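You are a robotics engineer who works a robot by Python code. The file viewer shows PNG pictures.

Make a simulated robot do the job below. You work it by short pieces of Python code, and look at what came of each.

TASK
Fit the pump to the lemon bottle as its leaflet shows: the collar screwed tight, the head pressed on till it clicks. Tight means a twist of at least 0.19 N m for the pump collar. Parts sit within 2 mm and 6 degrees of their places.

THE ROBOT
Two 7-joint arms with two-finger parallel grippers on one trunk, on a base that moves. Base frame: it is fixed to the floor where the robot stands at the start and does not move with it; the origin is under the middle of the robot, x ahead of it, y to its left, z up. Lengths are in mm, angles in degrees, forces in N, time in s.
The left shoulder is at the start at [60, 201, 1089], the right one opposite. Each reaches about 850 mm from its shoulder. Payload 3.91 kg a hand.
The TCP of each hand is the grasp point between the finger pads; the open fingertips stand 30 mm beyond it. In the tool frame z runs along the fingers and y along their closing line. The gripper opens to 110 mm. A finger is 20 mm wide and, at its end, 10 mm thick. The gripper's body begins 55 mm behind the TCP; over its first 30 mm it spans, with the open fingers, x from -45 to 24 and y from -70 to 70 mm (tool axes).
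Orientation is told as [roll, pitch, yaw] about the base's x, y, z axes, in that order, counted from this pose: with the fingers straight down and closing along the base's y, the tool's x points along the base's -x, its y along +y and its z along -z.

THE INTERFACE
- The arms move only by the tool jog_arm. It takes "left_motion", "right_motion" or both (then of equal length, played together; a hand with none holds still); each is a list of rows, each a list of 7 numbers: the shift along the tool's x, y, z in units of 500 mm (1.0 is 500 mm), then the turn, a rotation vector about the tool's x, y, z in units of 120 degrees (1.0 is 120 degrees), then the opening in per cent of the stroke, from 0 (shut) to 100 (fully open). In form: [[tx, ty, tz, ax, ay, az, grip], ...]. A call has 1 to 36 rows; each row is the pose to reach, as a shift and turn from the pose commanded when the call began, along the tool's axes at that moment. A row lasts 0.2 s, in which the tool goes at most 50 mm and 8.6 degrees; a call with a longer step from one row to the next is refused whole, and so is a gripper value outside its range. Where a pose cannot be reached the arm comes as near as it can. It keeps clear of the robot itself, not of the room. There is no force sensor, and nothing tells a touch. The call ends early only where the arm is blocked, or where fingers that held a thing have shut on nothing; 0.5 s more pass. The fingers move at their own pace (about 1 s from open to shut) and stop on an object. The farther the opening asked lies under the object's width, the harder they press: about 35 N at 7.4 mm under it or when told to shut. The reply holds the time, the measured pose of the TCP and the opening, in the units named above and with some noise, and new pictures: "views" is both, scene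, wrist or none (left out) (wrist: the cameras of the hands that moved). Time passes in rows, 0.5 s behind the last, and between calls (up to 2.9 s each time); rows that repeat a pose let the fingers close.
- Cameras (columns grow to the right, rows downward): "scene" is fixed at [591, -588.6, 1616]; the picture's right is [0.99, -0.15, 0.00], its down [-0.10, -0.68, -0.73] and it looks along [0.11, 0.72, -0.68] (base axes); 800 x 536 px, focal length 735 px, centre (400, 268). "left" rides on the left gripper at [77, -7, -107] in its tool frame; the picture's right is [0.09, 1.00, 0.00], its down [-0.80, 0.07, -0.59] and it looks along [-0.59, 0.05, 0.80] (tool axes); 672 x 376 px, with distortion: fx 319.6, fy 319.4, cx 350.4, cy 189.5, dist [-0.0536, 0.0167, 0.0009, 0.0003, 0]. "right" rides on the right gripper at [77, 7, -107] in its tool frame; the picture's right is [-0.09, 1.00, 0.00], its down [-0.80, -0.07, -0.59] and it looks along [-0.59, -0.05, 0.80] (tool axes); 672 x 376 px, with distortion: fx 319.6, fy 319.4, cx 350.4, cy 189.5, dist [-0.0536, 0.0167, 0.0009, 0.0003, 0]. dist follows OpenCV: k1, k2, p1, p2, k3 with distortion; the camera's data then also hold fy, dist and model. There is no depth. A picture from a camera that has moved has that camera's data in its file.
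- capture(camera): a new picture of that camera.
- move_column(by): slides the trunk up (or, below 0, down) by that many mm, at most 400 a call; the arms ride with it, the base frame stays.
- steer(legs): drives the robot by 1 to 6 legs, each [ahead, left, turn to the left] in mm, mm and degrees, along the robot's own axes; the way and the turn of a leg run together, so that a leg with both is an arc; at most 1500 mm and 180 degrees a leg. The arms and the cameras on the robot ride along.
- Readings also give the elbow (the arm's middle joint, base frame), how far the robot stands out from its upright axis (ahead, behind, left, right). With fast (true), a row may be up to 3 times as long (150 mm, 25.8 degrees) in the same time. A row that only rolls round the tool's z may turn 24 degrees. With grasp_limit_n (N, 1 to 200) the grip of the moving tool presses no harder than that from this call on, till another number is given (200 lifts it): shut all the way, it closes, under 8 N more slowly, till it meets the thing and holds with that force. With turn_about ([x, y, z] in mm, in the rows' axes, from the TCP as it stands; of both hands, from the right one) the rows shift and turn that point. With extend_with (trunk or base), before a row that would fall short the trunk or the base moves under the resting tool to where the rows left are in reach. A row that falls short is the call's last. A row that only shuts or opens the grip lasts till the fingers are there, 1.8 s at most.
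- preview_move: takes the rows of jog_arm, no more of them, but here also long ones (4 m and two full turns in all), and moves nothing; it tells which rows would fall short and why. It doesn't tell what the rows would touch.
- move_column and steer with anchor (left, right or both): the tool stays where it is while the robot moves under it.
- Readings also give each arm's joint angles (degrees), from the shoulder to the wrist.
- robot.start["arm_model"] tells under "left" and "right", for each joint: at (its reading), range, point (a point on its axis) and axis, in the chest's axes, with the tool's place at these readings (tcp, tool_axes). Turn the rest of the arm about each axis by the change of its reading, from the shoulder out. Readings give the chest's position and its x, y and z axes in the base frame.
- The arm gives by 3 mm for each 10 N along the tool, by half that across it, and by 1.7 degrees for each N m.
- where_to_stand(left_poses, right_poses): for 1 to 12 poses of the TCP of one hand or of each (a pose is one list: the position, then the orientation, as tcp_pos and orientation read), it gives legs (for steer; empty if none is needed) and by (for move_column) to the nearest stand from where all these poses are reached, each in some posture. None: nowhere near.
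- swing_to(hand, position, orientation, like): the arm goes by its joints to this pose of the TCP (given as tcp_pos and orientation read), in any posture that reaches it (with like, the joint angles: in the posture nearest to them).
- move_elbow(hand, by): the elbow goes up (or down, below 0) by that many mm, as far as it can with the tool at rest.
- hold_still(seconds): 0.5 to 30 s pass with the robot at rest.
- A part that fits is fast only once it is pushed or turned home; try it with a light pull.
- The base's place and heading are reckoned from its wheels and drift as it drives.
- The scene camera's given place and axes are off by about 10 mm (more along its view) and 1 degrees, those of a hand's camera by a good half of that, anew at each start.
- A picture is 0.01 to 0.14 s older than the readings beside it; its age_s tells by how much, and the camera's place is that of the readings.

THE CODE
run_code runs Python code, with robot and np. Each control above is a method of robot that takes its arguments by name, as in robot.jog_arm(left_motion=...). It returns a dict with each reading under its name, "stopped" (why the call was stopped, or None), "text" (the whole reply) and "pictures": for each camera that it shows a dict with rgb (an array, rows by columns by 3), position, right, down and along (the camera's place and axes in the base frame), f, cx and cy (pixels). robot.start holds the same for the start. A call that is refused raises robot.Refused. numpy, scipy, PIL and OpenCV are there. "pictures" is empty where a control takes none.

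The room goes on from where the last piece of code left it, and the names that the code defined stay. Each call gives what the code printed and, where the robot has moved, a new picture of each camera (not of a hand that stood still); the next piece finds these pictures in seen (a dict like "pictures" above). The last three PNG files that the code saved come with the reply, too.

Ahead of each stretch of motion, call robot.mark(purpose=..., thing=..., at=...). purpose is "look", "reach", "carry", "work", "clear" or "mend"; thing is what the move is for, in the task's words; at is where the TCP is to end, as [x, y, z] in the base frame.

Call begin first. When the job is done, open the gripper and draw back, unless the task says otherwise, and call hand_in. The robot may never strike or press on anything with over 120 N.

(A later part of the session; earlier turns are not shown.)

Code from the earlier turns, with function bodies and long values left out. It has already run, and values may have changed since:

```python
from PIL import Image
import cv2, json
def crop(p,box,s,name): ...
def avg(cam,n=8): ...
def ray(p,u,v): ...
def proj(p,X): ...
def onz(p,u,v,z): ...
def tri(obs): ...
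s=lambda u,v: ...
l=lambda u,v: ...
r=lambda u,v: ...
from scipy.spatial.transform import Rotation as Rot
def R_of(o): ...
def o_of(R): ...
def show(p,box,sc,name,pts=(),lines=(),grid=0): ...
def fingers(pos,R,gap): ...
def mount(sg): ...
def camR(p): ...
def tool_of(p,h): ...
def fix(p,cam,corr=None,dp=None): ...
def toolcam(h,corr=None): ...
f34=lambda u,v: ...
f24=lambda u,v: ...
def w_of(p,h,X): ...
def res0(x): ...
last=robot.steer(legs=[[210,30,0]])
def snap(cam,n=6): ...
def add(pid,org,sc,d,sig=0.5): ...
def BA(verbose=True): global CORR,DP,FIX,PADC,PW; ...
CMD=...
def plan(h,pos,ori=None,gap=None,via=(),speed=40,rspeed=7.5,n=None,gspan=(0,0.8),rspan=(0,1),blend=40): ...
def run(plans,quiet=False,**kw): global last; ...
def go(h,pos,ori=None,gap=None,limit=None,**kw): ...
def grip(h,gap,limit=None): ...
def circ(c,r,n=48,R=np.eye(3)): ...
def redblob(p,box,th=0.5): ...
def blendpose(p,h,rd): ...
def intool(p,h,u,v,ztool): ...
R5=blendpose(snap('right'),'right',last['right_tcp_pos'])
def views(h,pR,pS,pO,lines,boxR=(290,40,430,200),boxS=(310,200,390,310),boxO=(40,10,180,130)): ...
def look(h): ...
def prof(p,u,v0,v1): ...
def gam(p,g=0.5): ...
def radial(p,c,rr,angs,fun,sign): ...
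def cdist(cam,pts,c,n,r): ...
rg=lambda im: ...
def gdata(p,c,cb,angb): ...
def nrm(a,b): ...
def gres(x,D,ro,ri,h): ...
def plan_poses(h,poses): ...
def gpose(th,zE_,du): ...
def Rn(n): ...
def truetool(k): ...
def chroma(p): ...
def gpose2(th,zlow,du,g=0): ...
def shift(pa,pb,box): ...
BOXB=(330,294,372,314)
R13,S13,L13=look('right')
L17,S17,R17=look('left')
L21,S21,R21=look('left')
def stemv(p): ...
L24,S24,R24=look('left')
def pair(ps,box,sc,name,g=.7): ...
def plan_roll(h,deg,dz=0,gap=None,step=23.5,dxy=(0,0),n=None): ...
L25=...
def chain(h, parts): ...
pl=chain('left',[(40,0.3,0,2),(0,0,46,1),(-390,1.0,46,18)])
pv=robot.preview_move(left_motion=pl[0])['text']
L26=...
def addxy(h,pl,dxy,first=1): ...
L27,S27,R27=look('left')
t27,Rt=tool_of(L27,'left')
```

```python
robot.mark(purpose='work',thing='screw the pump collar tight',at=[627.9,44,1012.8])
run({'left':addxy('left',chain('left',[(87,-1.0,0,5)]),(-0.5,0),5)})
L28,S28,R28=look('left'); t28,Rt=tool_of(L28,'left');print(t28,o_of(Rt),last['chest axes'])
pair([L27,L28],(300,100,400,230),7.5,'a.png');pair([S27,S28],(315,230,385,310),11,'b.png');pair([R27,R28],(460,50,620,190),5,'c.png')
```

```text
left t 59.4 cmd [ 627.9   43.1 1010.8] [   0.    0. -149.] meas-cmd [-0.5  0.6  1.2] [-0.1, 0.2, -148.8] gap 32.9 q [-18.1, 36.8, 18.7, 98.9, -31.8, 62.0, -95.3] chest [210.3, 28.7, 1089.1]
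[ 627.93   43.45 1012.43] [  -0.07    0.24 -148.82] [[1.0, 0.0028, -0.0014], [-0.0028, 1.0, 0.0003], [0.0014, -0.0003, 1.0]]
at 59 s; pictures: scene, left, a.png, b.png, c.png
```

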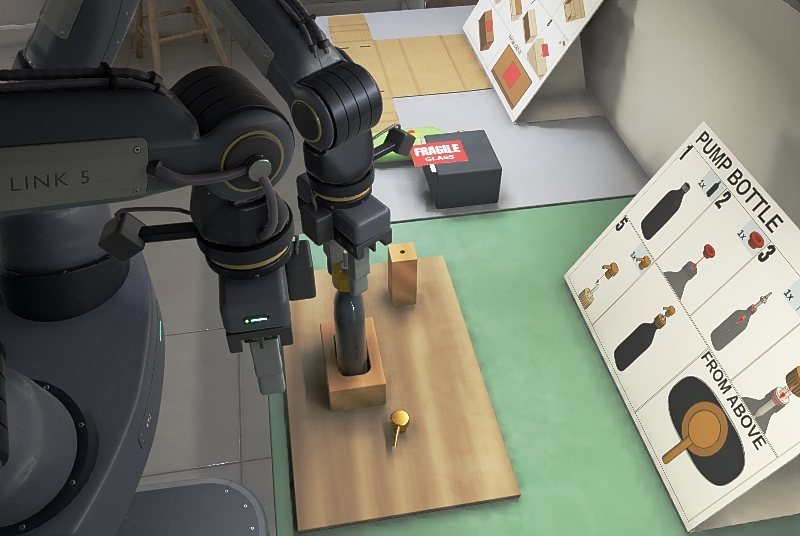

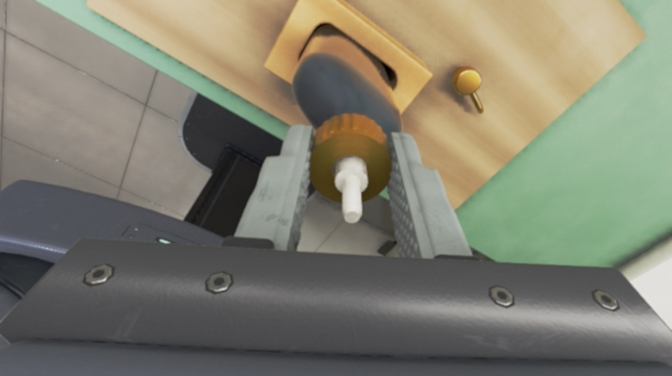

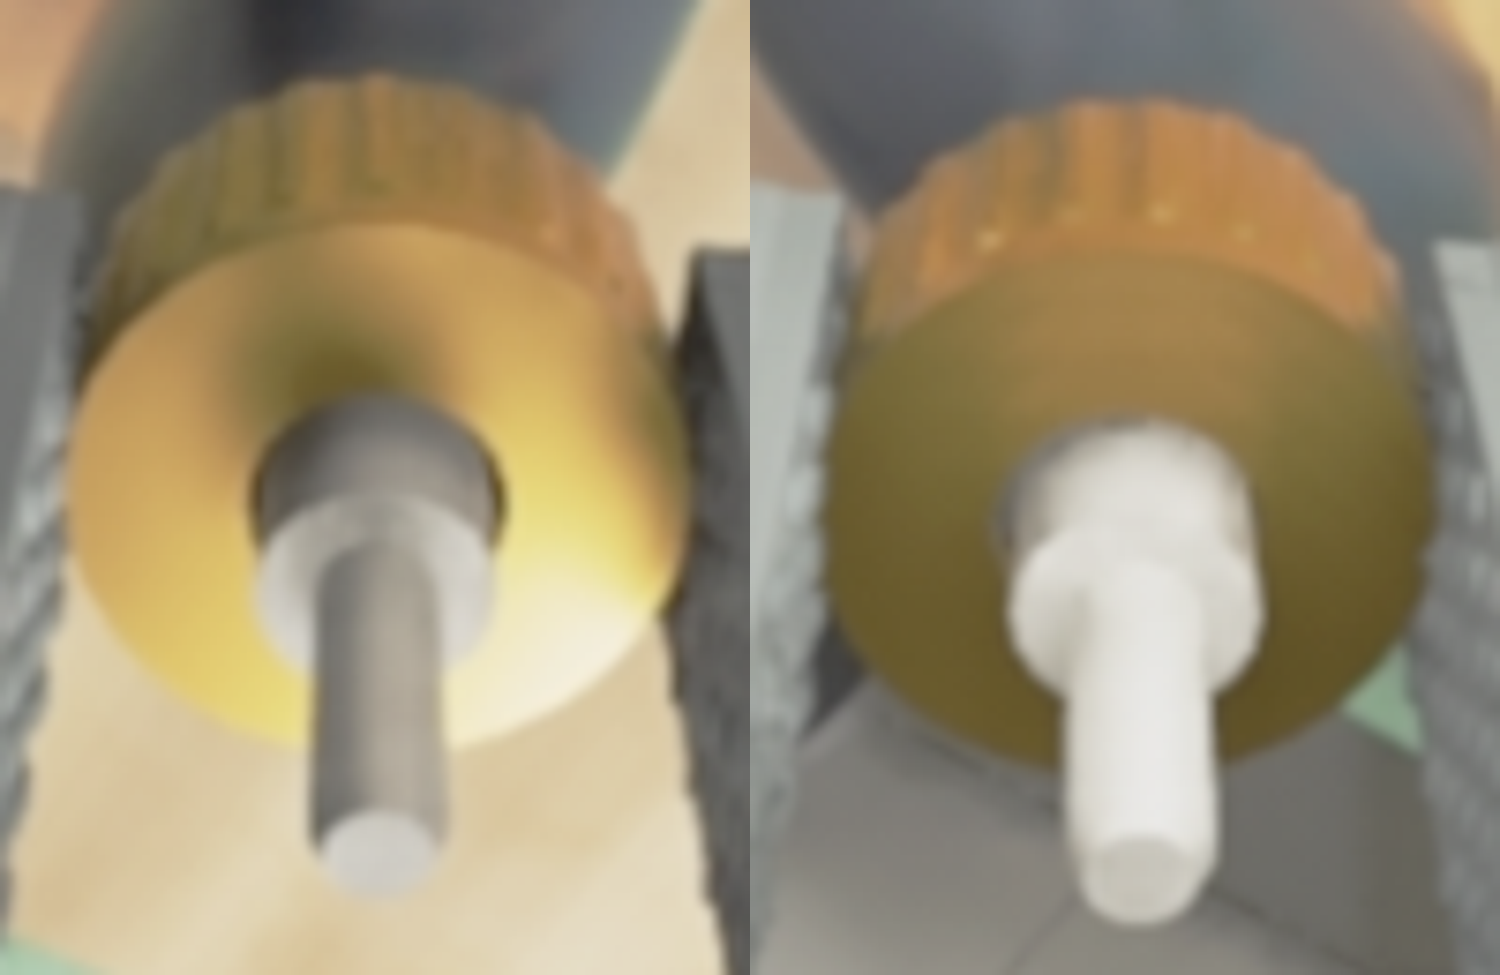

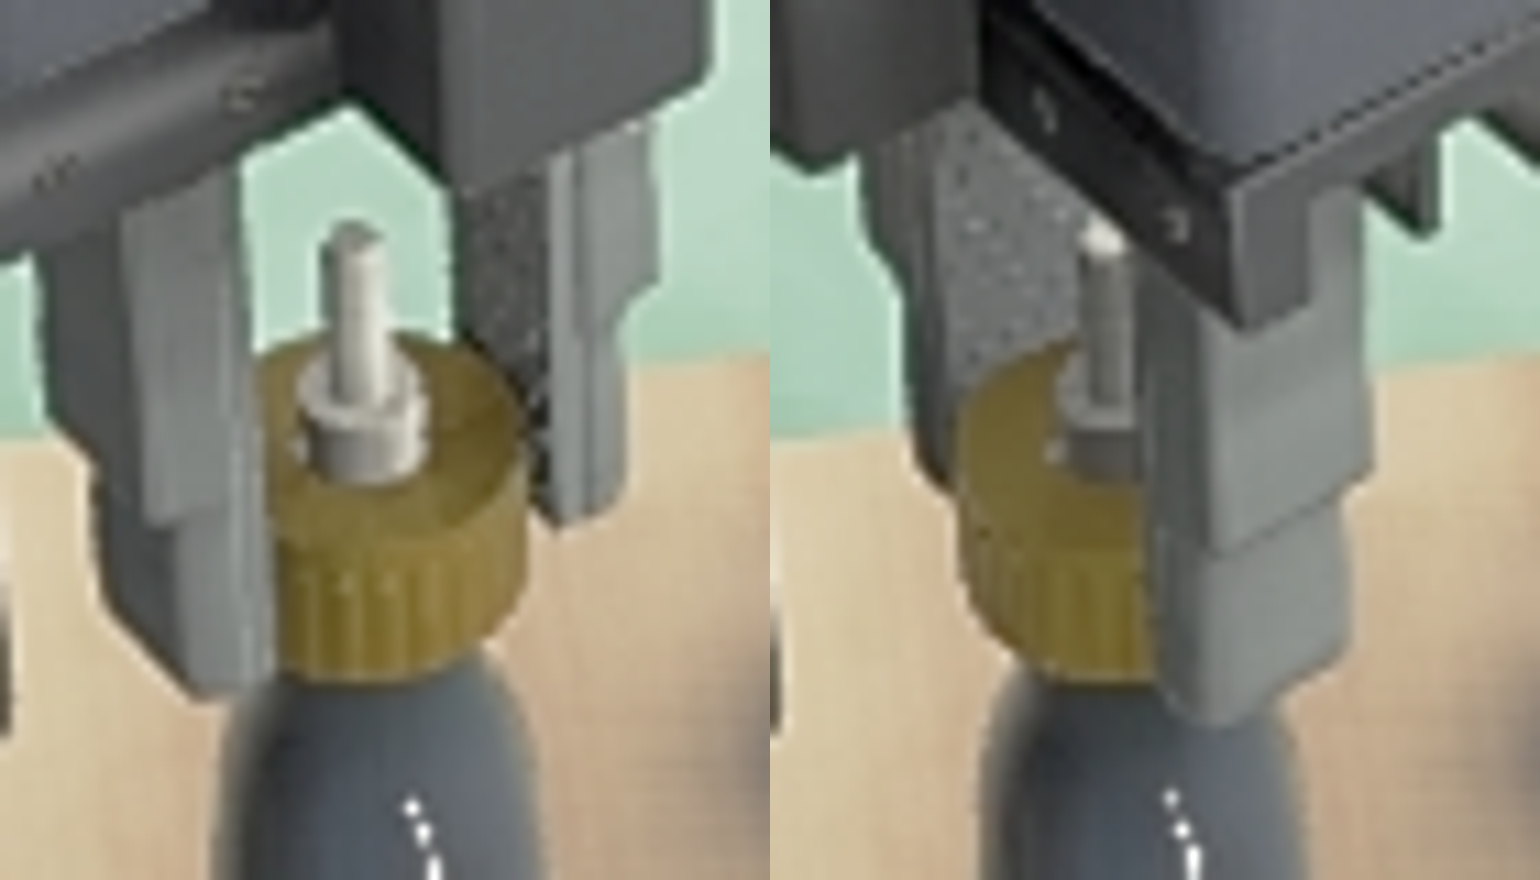

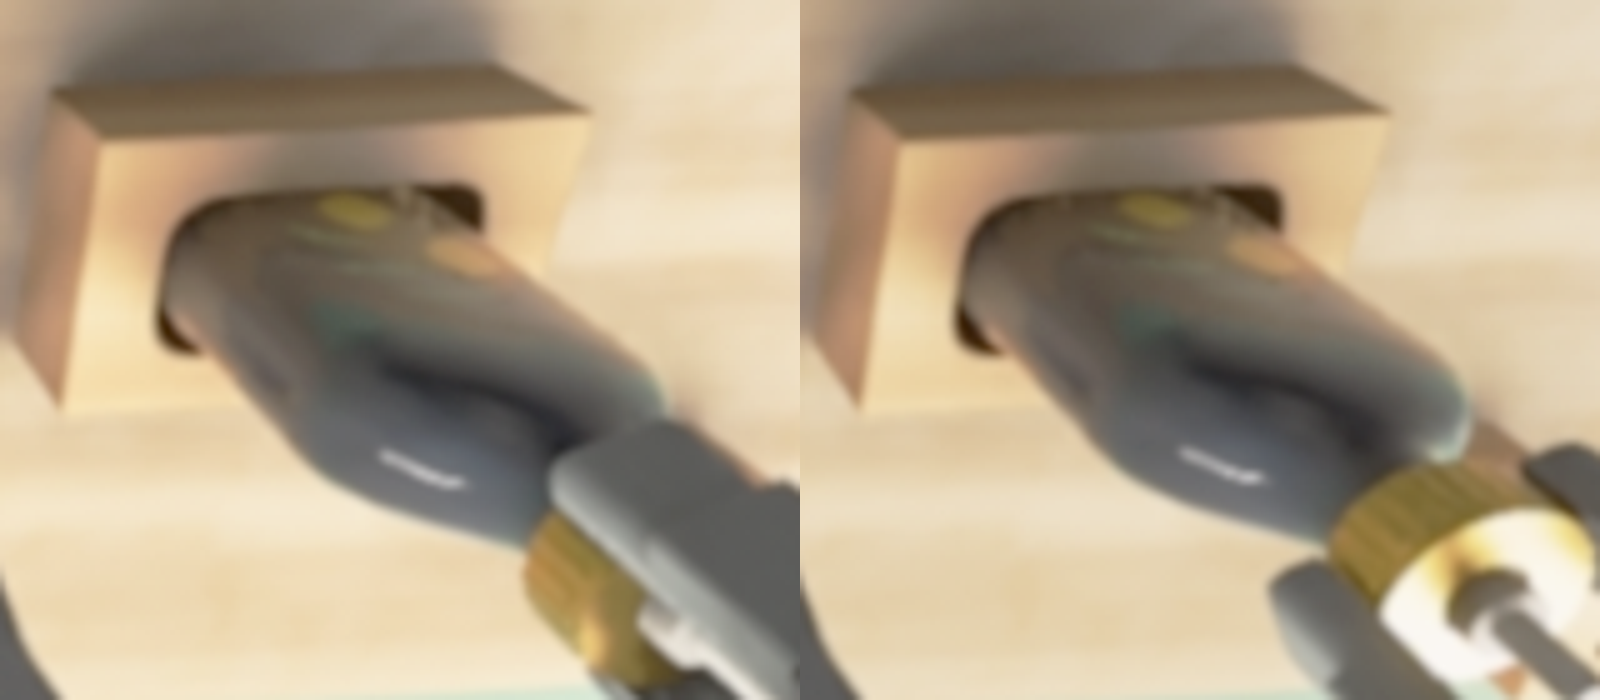

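```python
robot.mark(purpose='work',thing='screw the pump collar tight',at=[627.9,44,1012.4])
run({'left':chain('left',[(21,0,0,3)])},grasp_limit_n=23)
L29,S29,R29=look('left'); t29,Rt=tool_of(L29,'left');print(t29,o_of(Rt),last['chest axes'])
pair([L28,L29],(300,100,400,230),7.5,'a.png');pair([S27,S28,S29],(325,250,375,305),10.5,'b.png');pair([R28,R29],(555,130,630,200),10.5,'c.png')
```

```text
left t 60.5 cmd [ 627.9   43.1 1010.8] [   0.    0. -170.] meas-cmd [-1.   0.1  1. ] [-0.2, 0.1, -169.3] gap 34.2 q [-15.0, 37.6, 23.2, 98.9, -34.5, 63.3, -113.7] chest [210.2, 28.6, 1089.1]
[ 626.93   42.87 1012.48] [  -0.25    0.08 -169.4 ] [[1.0, 0.0028, -0.0013], [-0.0028, 1.0, 0.0004], [0.0013, -0.0003, 1.0]]
at 61 s; pictures: scene, left, a.png, b.png, c.png
```

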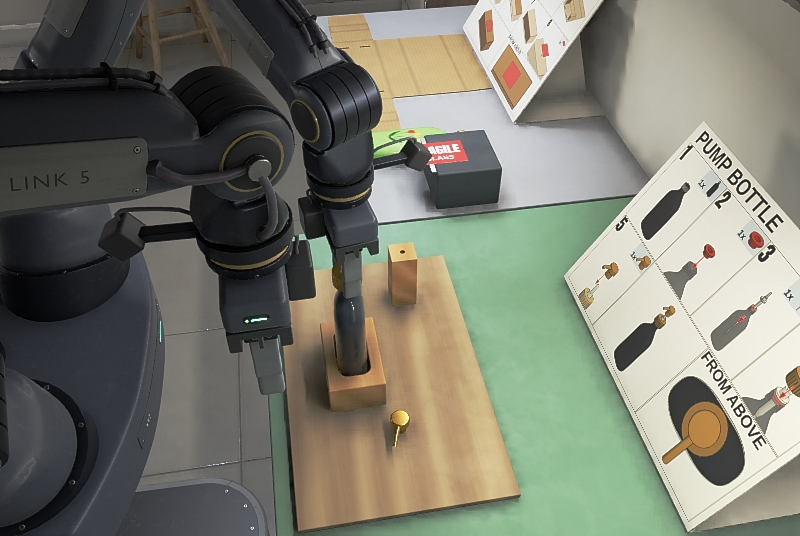

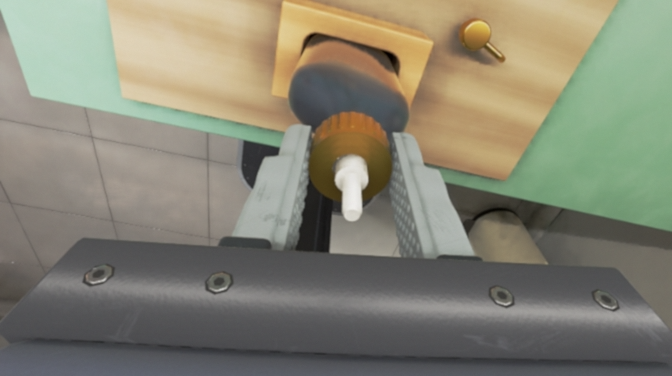

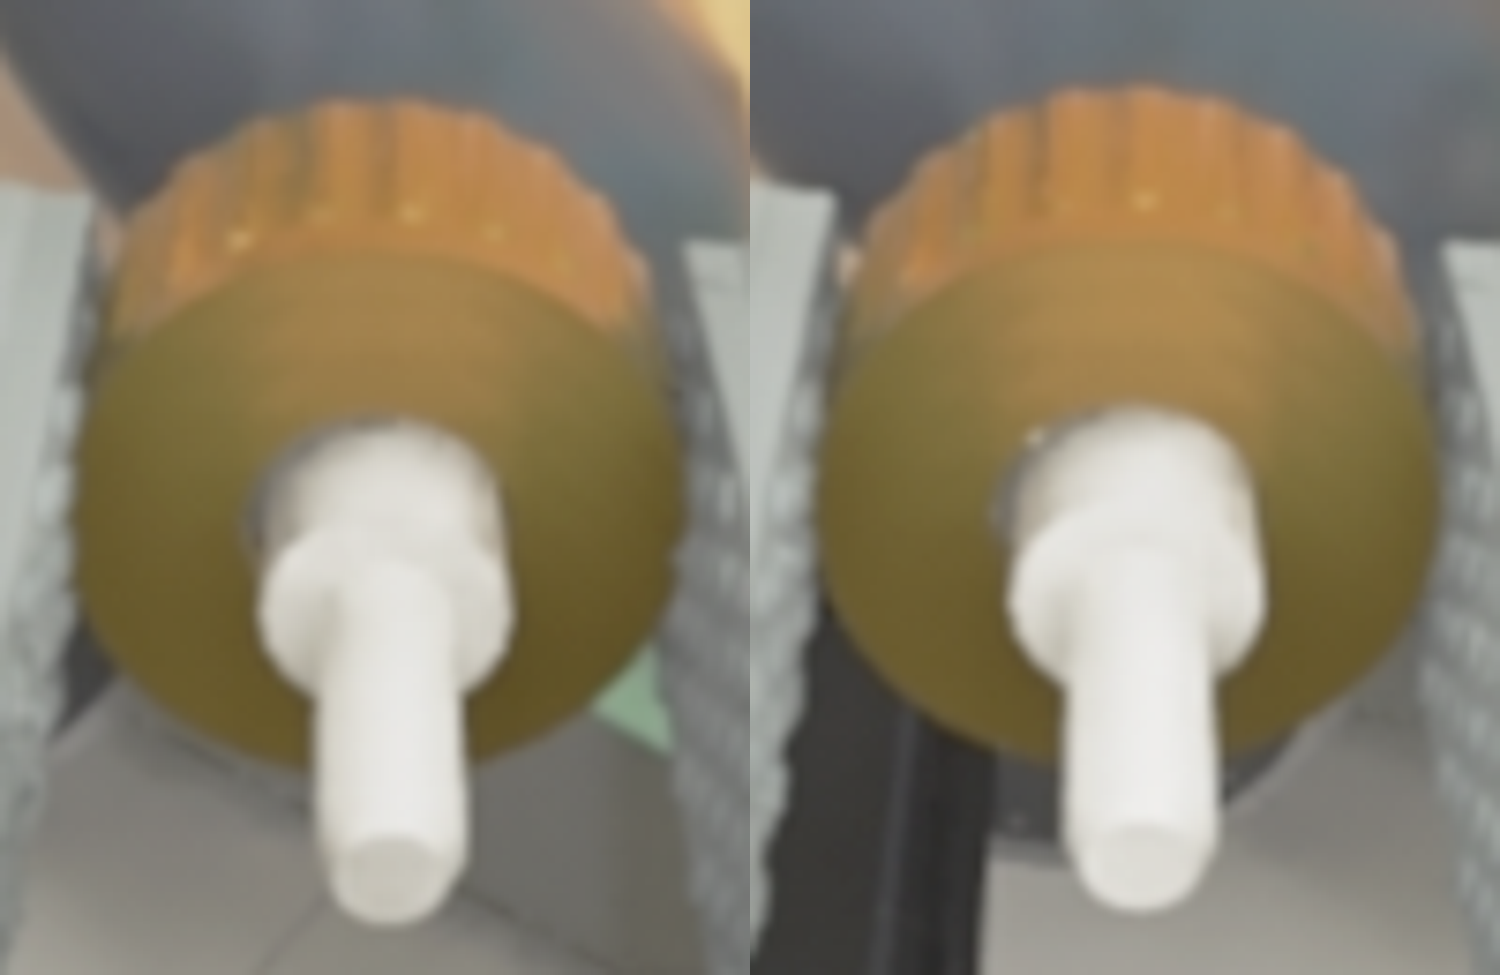

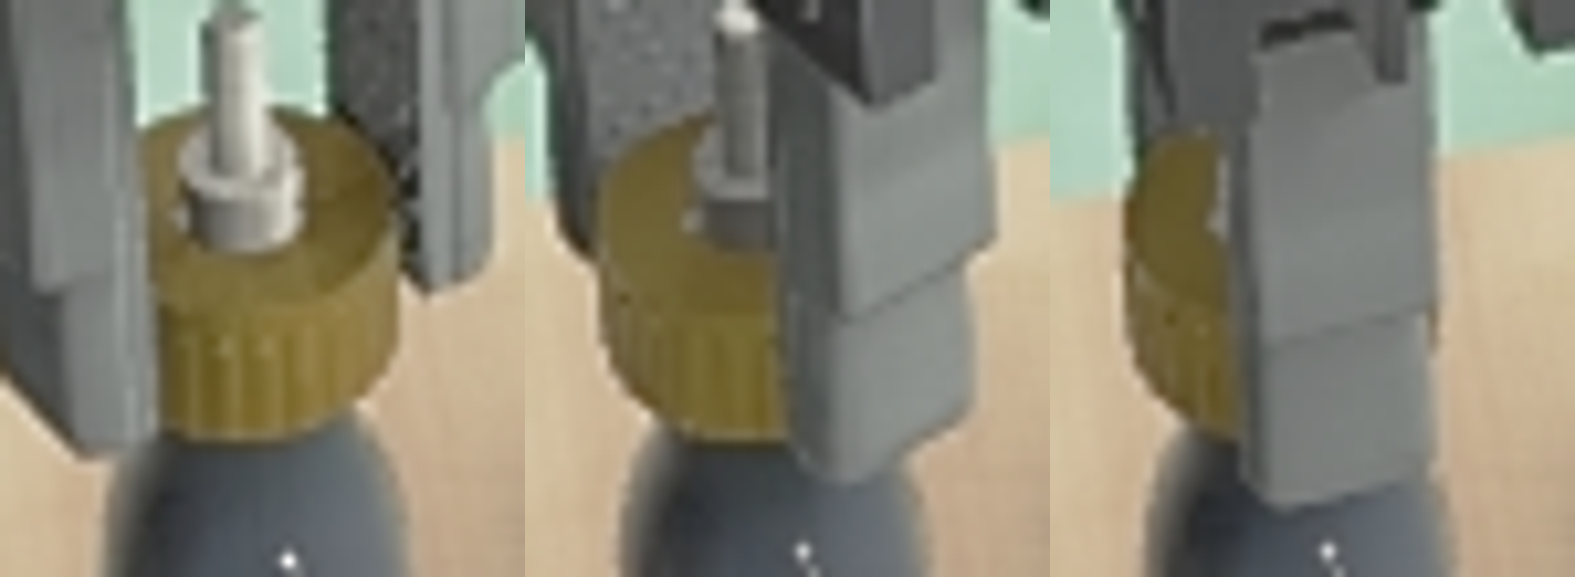

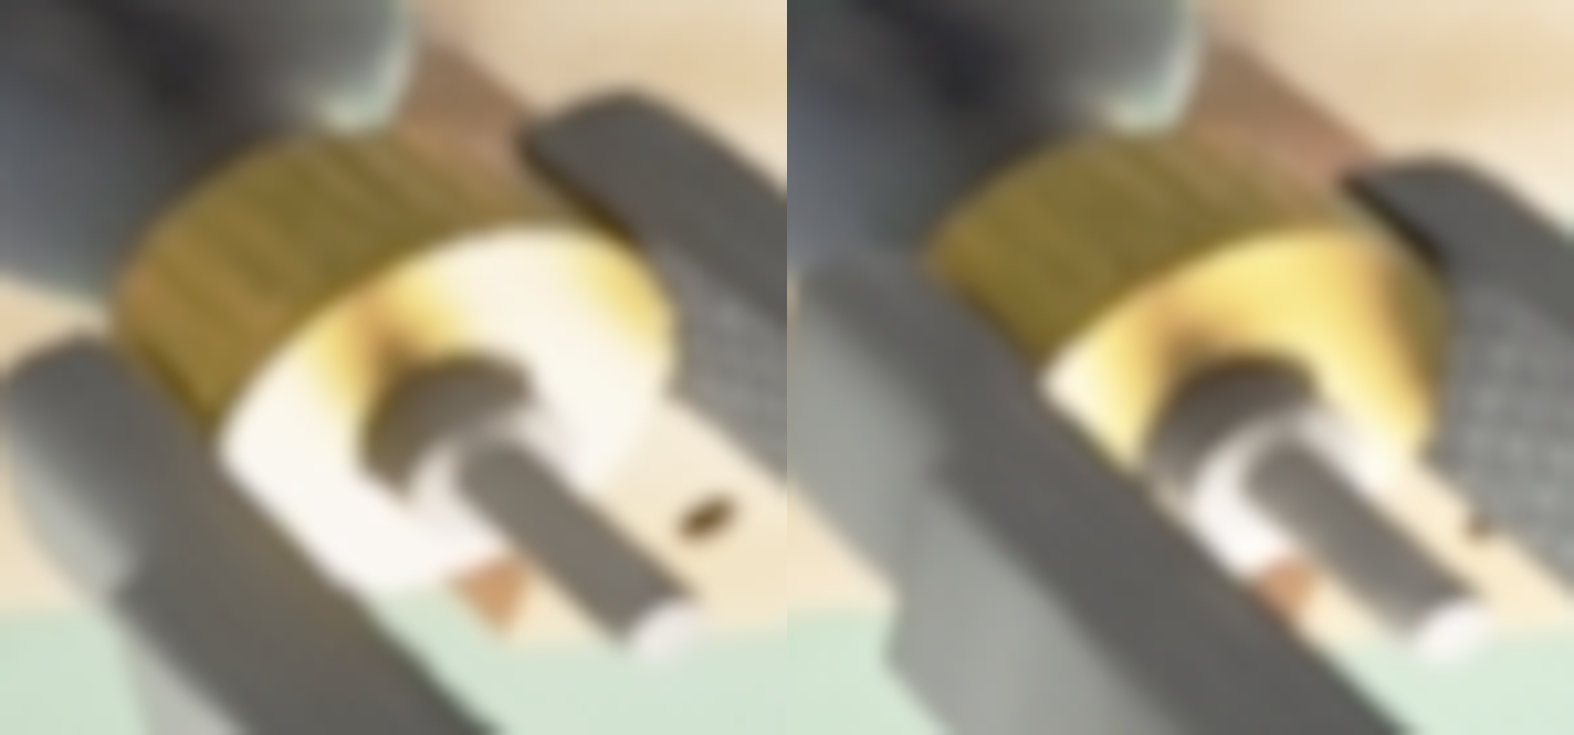

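```python
robot.mark(purpose='clear',thing='pump collar',at=[680,240,1130])
grip('left',48)
L30,S30,R30=look('left'); t30,Rt=tool_of(L30,'left');print(t30,o_of(Rt),last['chest axes'])
for box in ((100,70,150,115),(485,150,530,195),(15,75,55,115),(455,10,515,70)):
    sh=shift(L29,L30,box); c=np.array([(box[0]+box[2])/2,(box[1]+box[3])/2]); F=fix(L29,'left')
    a=onz(F,*c,807)-t29; b=onz(F,*(c+sh[:2]),807)-t29; print(sh,a[:2],(b-a)[:2],np.degrees((a[0]*b[1]-a[1]*b[0])/(a[:2]@a[:2])))
H=PW['head'].copy()
plR=plan('right',[H[0]+1.4,H[1]-0.8,872],[0,0,82],44,via=[[672,-75,955]],blend=80,n=13,rspan=(0,0.9))
a_=np.linspace(0,2*np.pi,60); BP=np.vstack([np.c_[627.7+rx*np.sign(np.cos(a_))*abs(np.cos(a_))**.7,44+ry*np.sign(np.sin(a_))*abs(np.sin(a_))**.7,0*a_+z] for z,rx,ry in [(z,18.5,37) for z in range(850,946,8)]+[(955,17,30),(965,15,20),(982,17,17),(1000,17,17),(1029,3,3)]])
p0,R0_,_=CMD['right']
for r_ in plR[0]:
    R=R0_@Rot.from_rotvec(np.array(r_[3:6])*120,degrees=True).as_matrix(); t=p0+R0_@np.array(r_[:3])*500; Q=(BP-t)@R
    dd=[np.linalg.norm(np.maximum(np.maximum(np.array(lo)-Q,Q-np.array(hi)),0),axis=1).min() for lo,hi in (((-26,-72,-130),(26,72,-55)),((-47,-25,-130),(0,25,-55)),((-55,-55,-260),(55,55,-125)),((-13,-40,-55),(13,40,30)))]
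    print(t.round(),round(o_of(R)[2]),np.round(dd))
```

```text
left t 61.1 cmd [ 627.9   43.1 1010.8] [   0.    0. -170.] meas-cmd [-0.9  1.5  0.8] [-0.2, 0.0, -169.8] gap 48.3 q [-14.9, 37.7, 23.3, 98.8, -34.6, 63.3, -114.1] chest [210.4, 28.5, 1089.1]
[ 627.18   43.19 1011.29] [  -0.21   -0.   -169.89] [[1.0, 0.0027, -0.0015], [-0.0027, 1.0, 0.0004], [0.0015, -0.0004, 1.0]]
[0.08 1.59 0.99] [-91.   204.44] [-1.69  0.12] 0.3823849513914216
[ 1.17 -0.94  1.  ] [ -72.71 -208.38] [ 1.51 -0.61] 0.421663985543937
[0.85 2.42 1.  ] [-117.33  293.86] [-2.53 -0.11] 0.4338201430326672
[ 0.1 -1.2  1. ] [  46.47 -112.07] [0.93 0.41] 0.47981327120295614
[ 556. -155. 1109.] 7 [189. 215. 246. 171.]
[ 566. -147. 1095.] 13 [173. 197. 228. 156.]
[ 579. -139. 1079.] 20 [154. 175. 207. 140.]
[ 593. -129. 1060.] 27 [134. 153. 183. 123.]
[ 609. -118. 1039.] 35 [114. 129. 159. 109.]
[ 625. -107. 1018.] 44 [ 96. 108. 134.  91.]
[640. -96. 995.] 52 [ 80.  89. 109.  74.]
[653. -86. 972.] 60 [63. 69. 85. 62.]
[663. -76. 948.] 68 [54. 55. 63. 56.]
[670. -67. 925.] 74 [47. 46. 46. 51.]
[675. -60. 904.] 79 [37. 34. 37. 48.]
[677. -55. 886.] 82 [28. 25. 22. 44.]
[678. -51. 872.] 82 [24. 23. 16. 40.]
at 61 s; pictures: scene, left
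```

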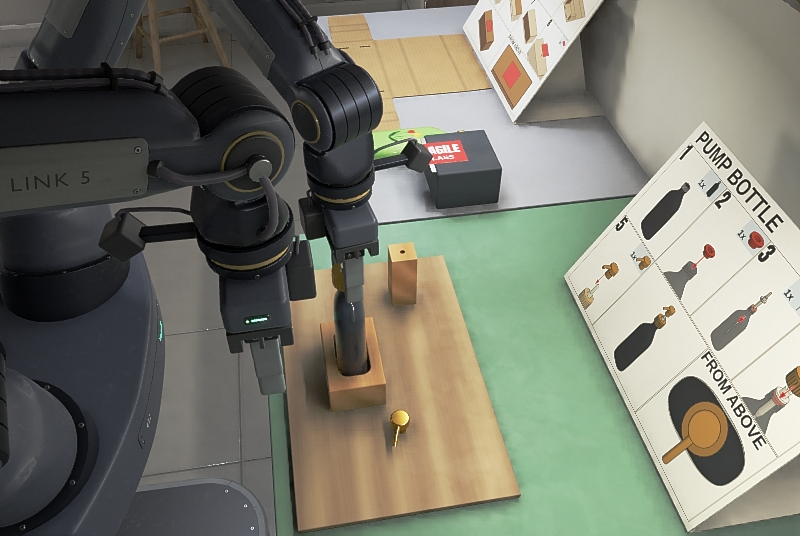

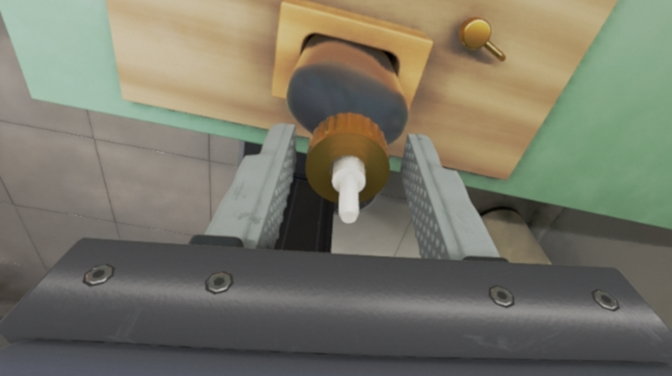

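```python
plL=plan('left',[680,240,1130],via=[[628,43,1110]],blend=42,n=9,speed=48)
plL=(plL[0]+[plL[0][-1]]*4,plL[1])
plL=plan('left',[680,240,1130],via=[[628,43,1110]],blend=42,n=13)
pv=robot.preview_move(left_motion=plL[0],right_motion=plR[0])['text'];print(pv)
for a,b in zip(plL[0],plR[0]):
    A_=CMD['left'][0]+CMD['left'][1]@np.array(a[:3])*500;B_=CMD['right'][0]+CMD['right'][1]@np.array(b[:3])*500;print(A_.round(),round(np.linalg.norm((A_-B_)[:2])),end='; ')
```

```text
every row is in reach
[ 628.   43. 1024.] 210; [ 628.   43. 1042.] 200; [ 628.   43. 1064.] 188; [ 629.   46. 1088.] 178; [ 633.   62. 1108.] 182; [ 640.   87. 1114.] 195; [ 647.  114. 1117.] 210; [ 654.  140. 1120.] 226; [ 660.  166. 1122.] 242; [ 667.  189. 1125.] 256; [ 672.  210. 1127.] 270; [ 677.  227. 1129.] 282; [ 680.  240. 1130.] 291;
at 61 s; pictures: scene
```

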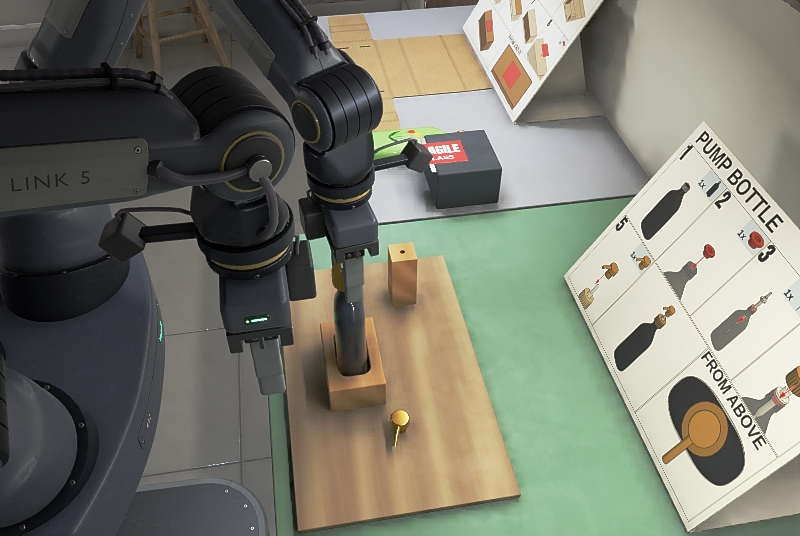

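```python
plL=plan('left',[680,240,1130],via=[[628,43,1112]],blend=40,n=8)
plL=(plL[0]+[plL[0][-1]]*5,plL[1])
robot.mark(purpose='reach',thing='pump head',at=[676.8,-49.8,846])
run({'left':plL,'right':plR})
R31,S31,L31=look('right'); t31,Rt=tool_of(R31,'right');print(t31,o_of(Rt))
show(R31,(260,10,460,200),5.5,'a.png',lines=[proj(fix(R31,'right'),L) for L in (circ(H,11),)],pts=[proj(fix(R31,'right'),PW['tip'])])
show(S31,(300,220,470,480),4,'b.png')
show(L31,(380,40,672,270),5,'c.png')
```

```text
left t 64.8 cmd [ 680.  240. 1130.] [   0.    0. -170.] meas-cmd [-1.3  0.9  3. ] [0.0, -0.1, -169.8] gap 48.3 q [5.8, 20.9, 22.7, 85.2, -27.5, 82.2, -148.7] chest [211.5, 29.6, 1087.9]
right t 64.8 cmd [678.21 -50.6  872.  ] [ 0.  0. 82.] meas-cmd [-2.41  1.    0.5 ] [0.0, 0.0, 81.8] gap 42.1 q [-4.7, 50.9, 14.6, 99.1, -45.2, 46.2, -30.8] chest [211.5, 29.6, 1087.9]
[675.91 -49.61 872.57] [-0.02  0.05 81.96]
at 65 s; pictures: scene, right, left, a.png, b.png, c.png
```

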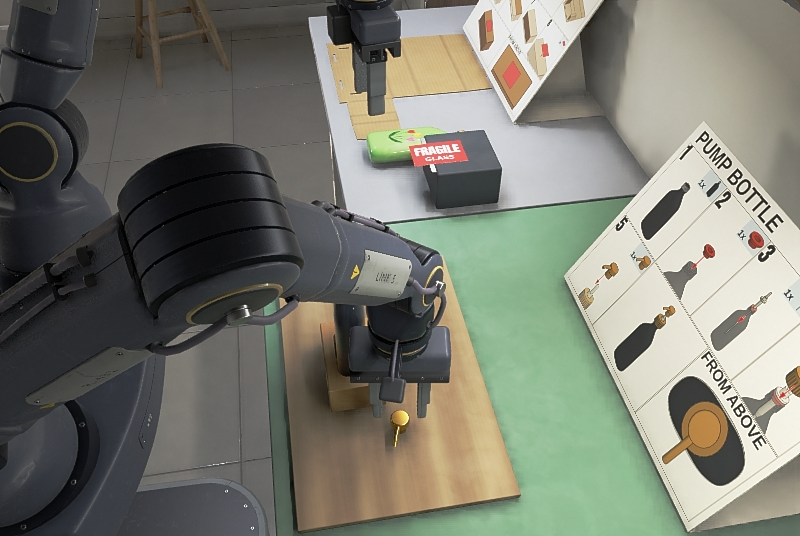

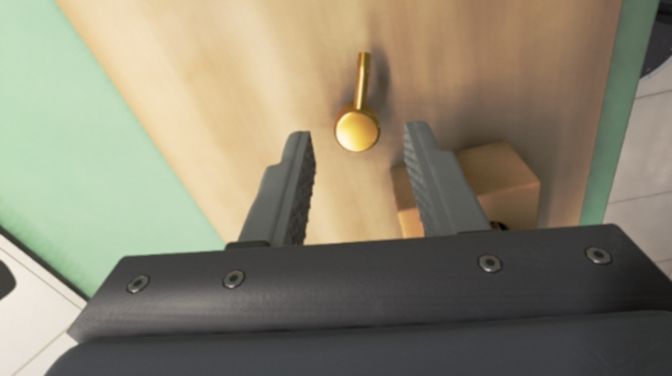

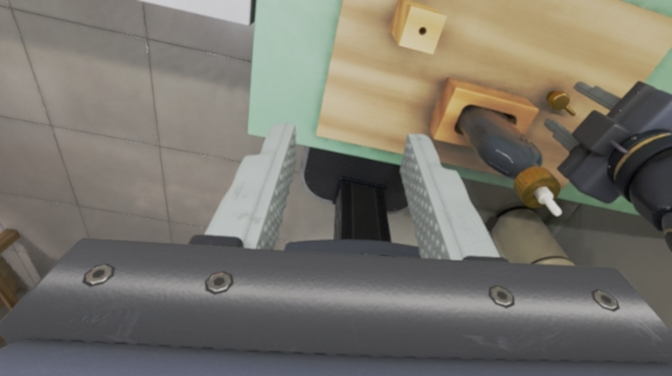

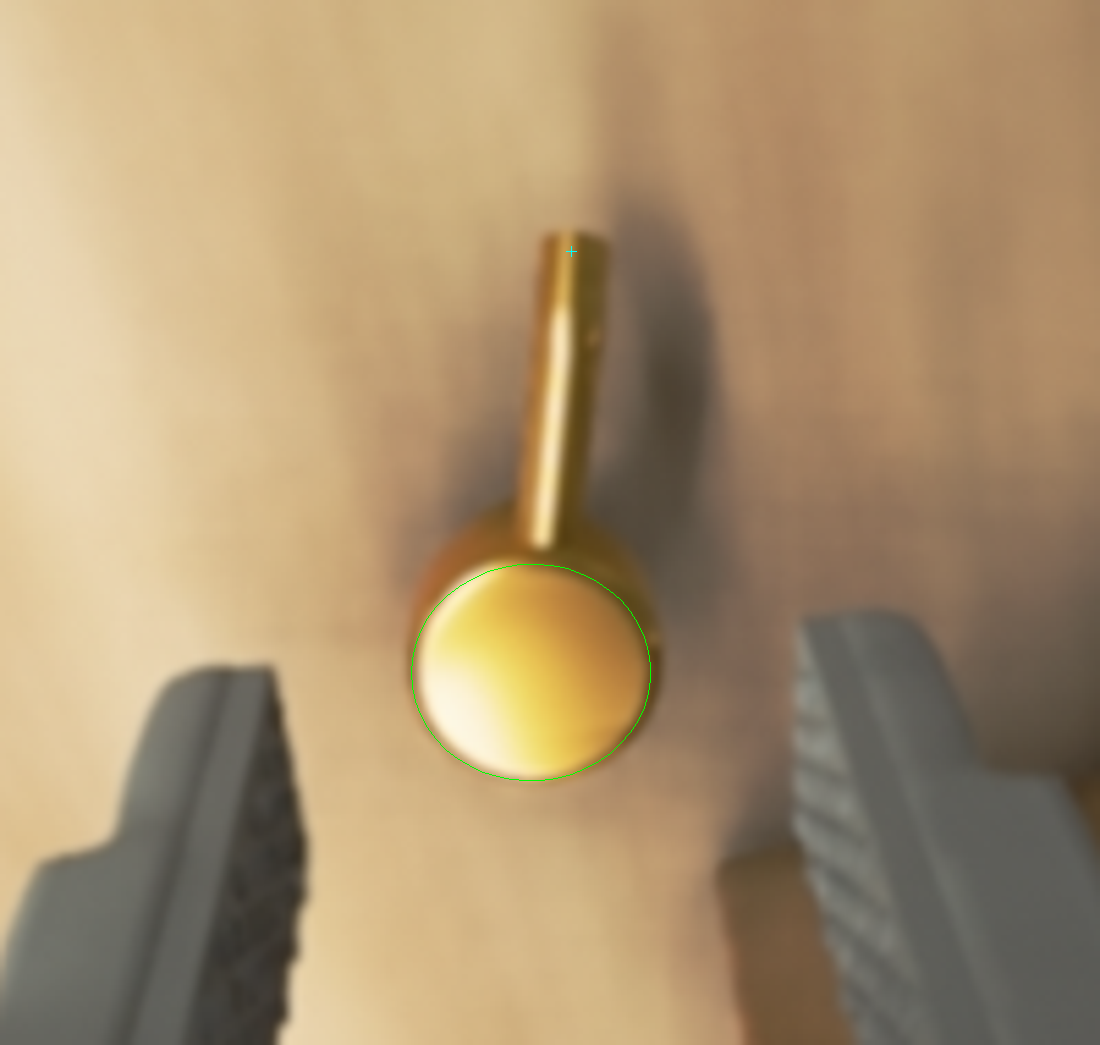

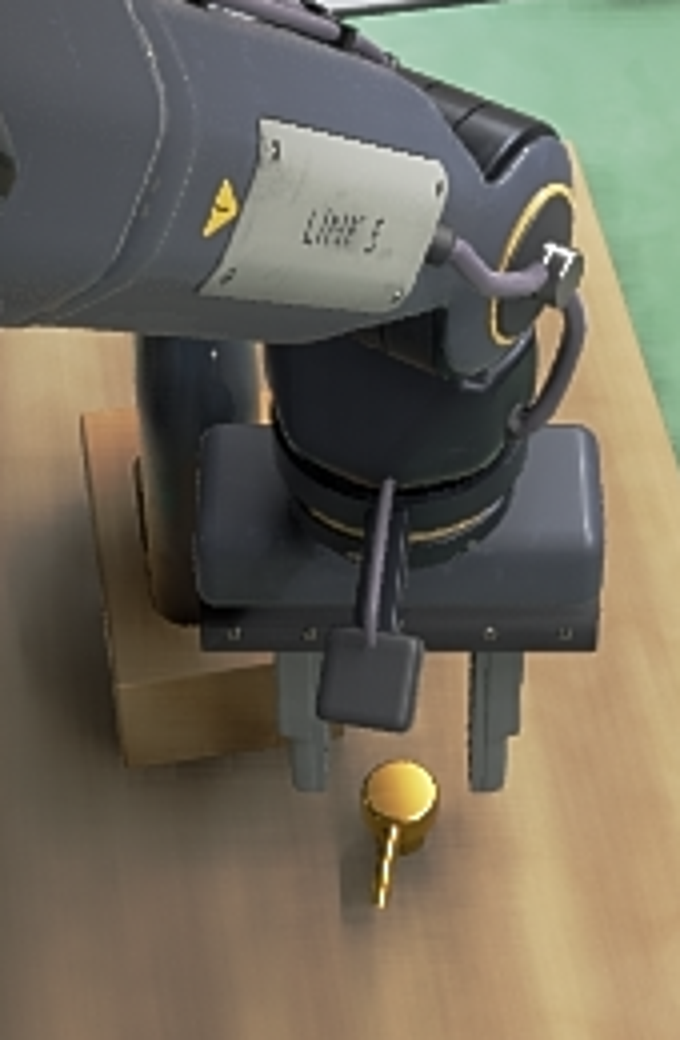

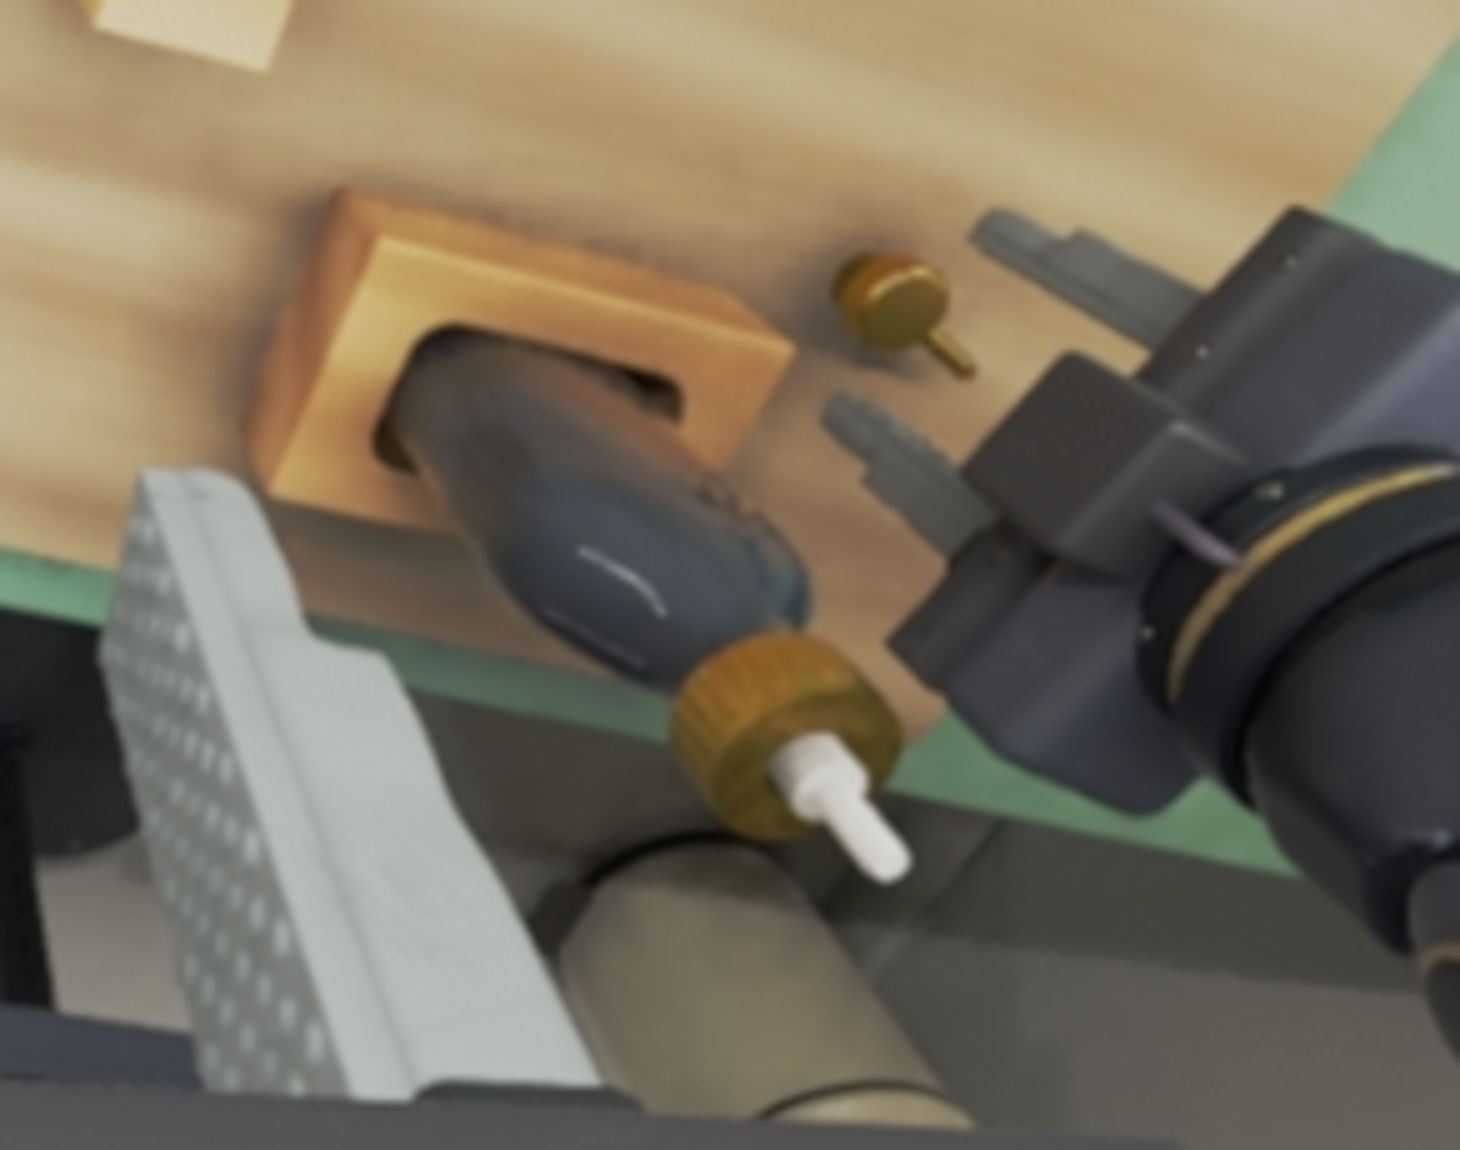

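```python
X=intool(None,'right',357.1,132.0,t31[2]-H[2]); d=Rt@X; print(X,d)
robot.mark(purpose='reach',thing='pump head',at=[676.6,-49.8,845])
go('right',CMD['right'][0]+[d[0],d[1],d[2]+14.7],gap=34,n=2)
grip('right',0,limit=50)
R32,S32,L32=look('right'); t32,Rt=tool_of(R32,'right');print(t32,o_of(Rt))
T=toolcam('right')
show(R32,(290,50,430,210),6.5,'a.png',lines=[proj(T,circ([0,0,15],11))])
show(S32,(365,385,435,460),12,'b.png')
```

```text
[ 0.57 -0.59 42.58] [  0.51  -0.68 -42.57]
right t 65.9 cmd [678.71 -51.29 844.13] [ 0.  0. 82.] meas-cmd [-0.51 -0.31  1.37] [0.0, 0.1, 81.8] gap 33.5 q [-4.6, 54.5, 12.7, 98.4, -47.0, 43.1, -29.9] chest [211.6, 29.7, 1087.9]
right t 67.2 cmd [678.71 -51.29 844.13] [ 0.  0. 82.] meas-cmd [-0.21 -0.21  1.57] [0.1, 0.1, 81.8] gap 22.0 q [-4.5, 54.6, 12.8, 98.3, -46.9, 43.2, -30.0] chest [211.5, 29.8, 1087.9]
[677.88 -51.31 845.24] [ 0.27  0.14 81.96]
at 67 s; pictures: scene, right, a.png, b.png
```

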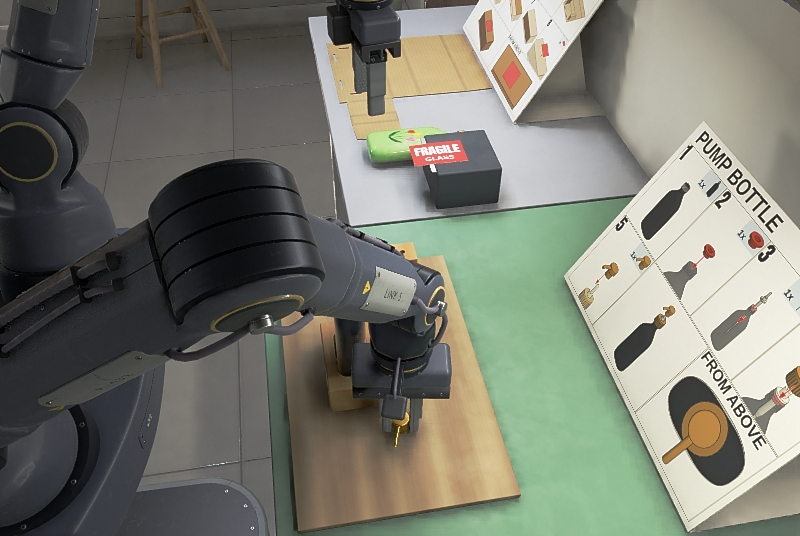

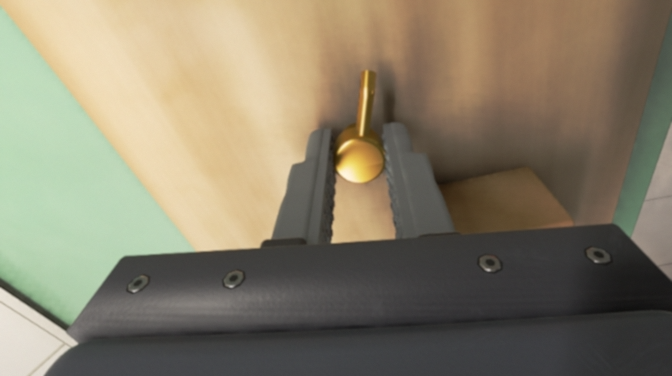

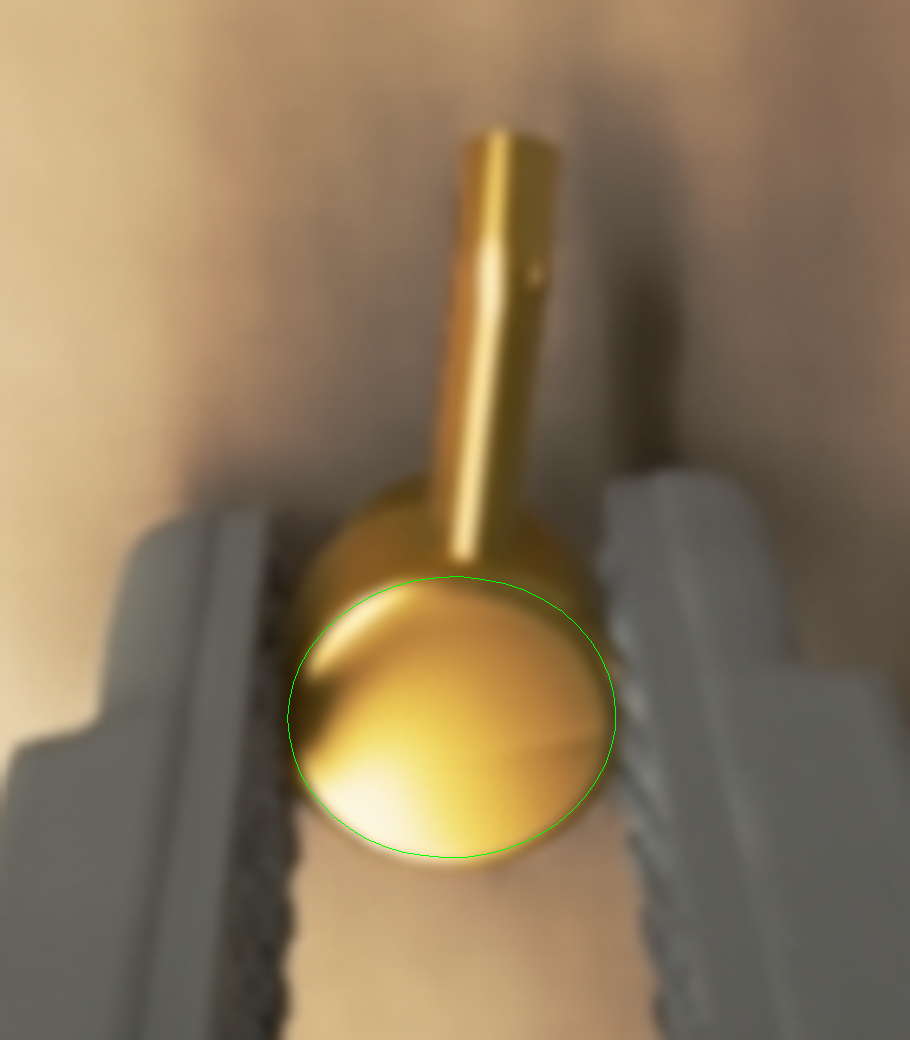

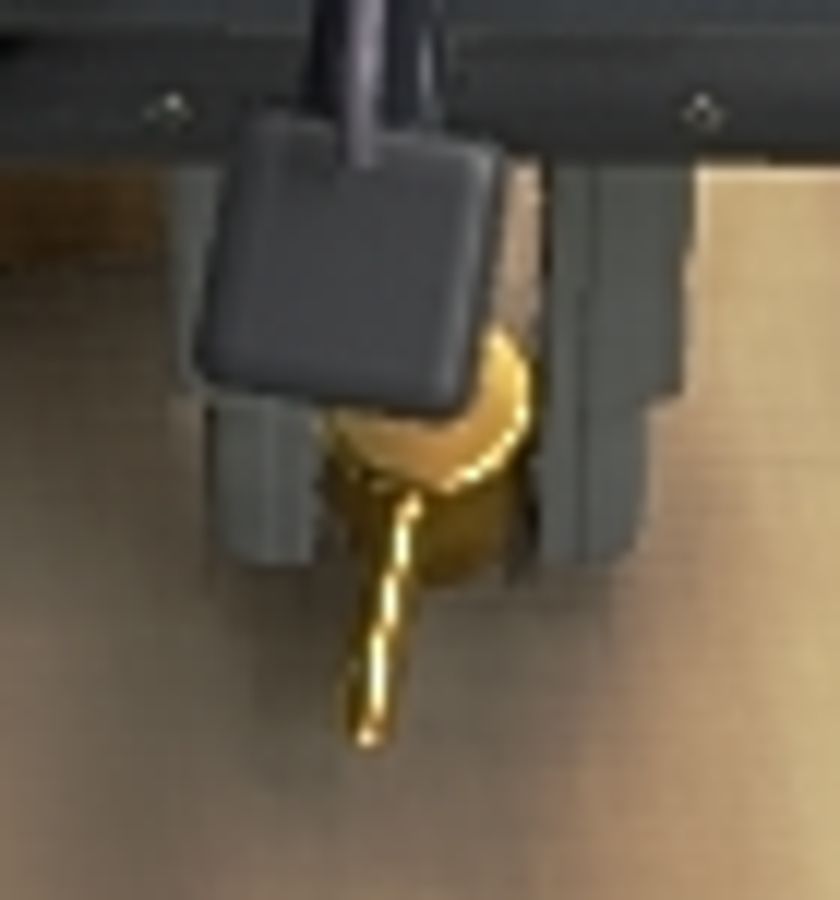

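```python
hc=intool(None,'right',290+451/6.5,50+726/6.5,15.2); tp=intool(None,'right',290+511.5/6.5,50+150/6.5,23.1); md=intool(None,'right',290+498/6.5,50+300/6.5,20)
print(hc,tp,md,np.degrees(np.arctan2(tp[1]-hc[1],tp[0]-hc[0])),np.degrees(np.arctan2(md[1]-hc[1],md[0]-hc[0])))
def ortho(p,cam,z,c=(627.5,44),half=50,sc=5.3,g=.7):
    F=fix(p,cam); n=int(2*half*sc); a=(np.arange(n)+.5)/sc-half; U,V=np.meshgrid(a,a)
    uv=proj(F,np.c_[(c[0]-V).ravel(),(c[1]-U).ravel(),np.full(n*n,z)])-.5
    im=cv2.remap(gam(p,g)['rgb'],uv[:,0].reshape(n,n).astype(np.float32),uv[:,1].reshape(n,n).astype(np.float32),cv2.INTER_CUBIC)
    return Image.fromarray(im)
im=Image.new('RGB',(1590,1060))
for i,(p,cam) in enumerate(((R5,'right'),(R13,'right'),(L17,'left'),(L25,'left'),(L29,'left'),(L30,'left'))): im.paste(ortho(p,cam,940),(530*(i%3),530*(i//3)))
im.save('a.png')
```

```text
[-0.3  -0.07 15.2 ] [35.22  6.6  23.1 ] [27.08  5.11 20.  ] 10.648399366669272 10.729638708557397
at 67 s; pictures: a.png
```

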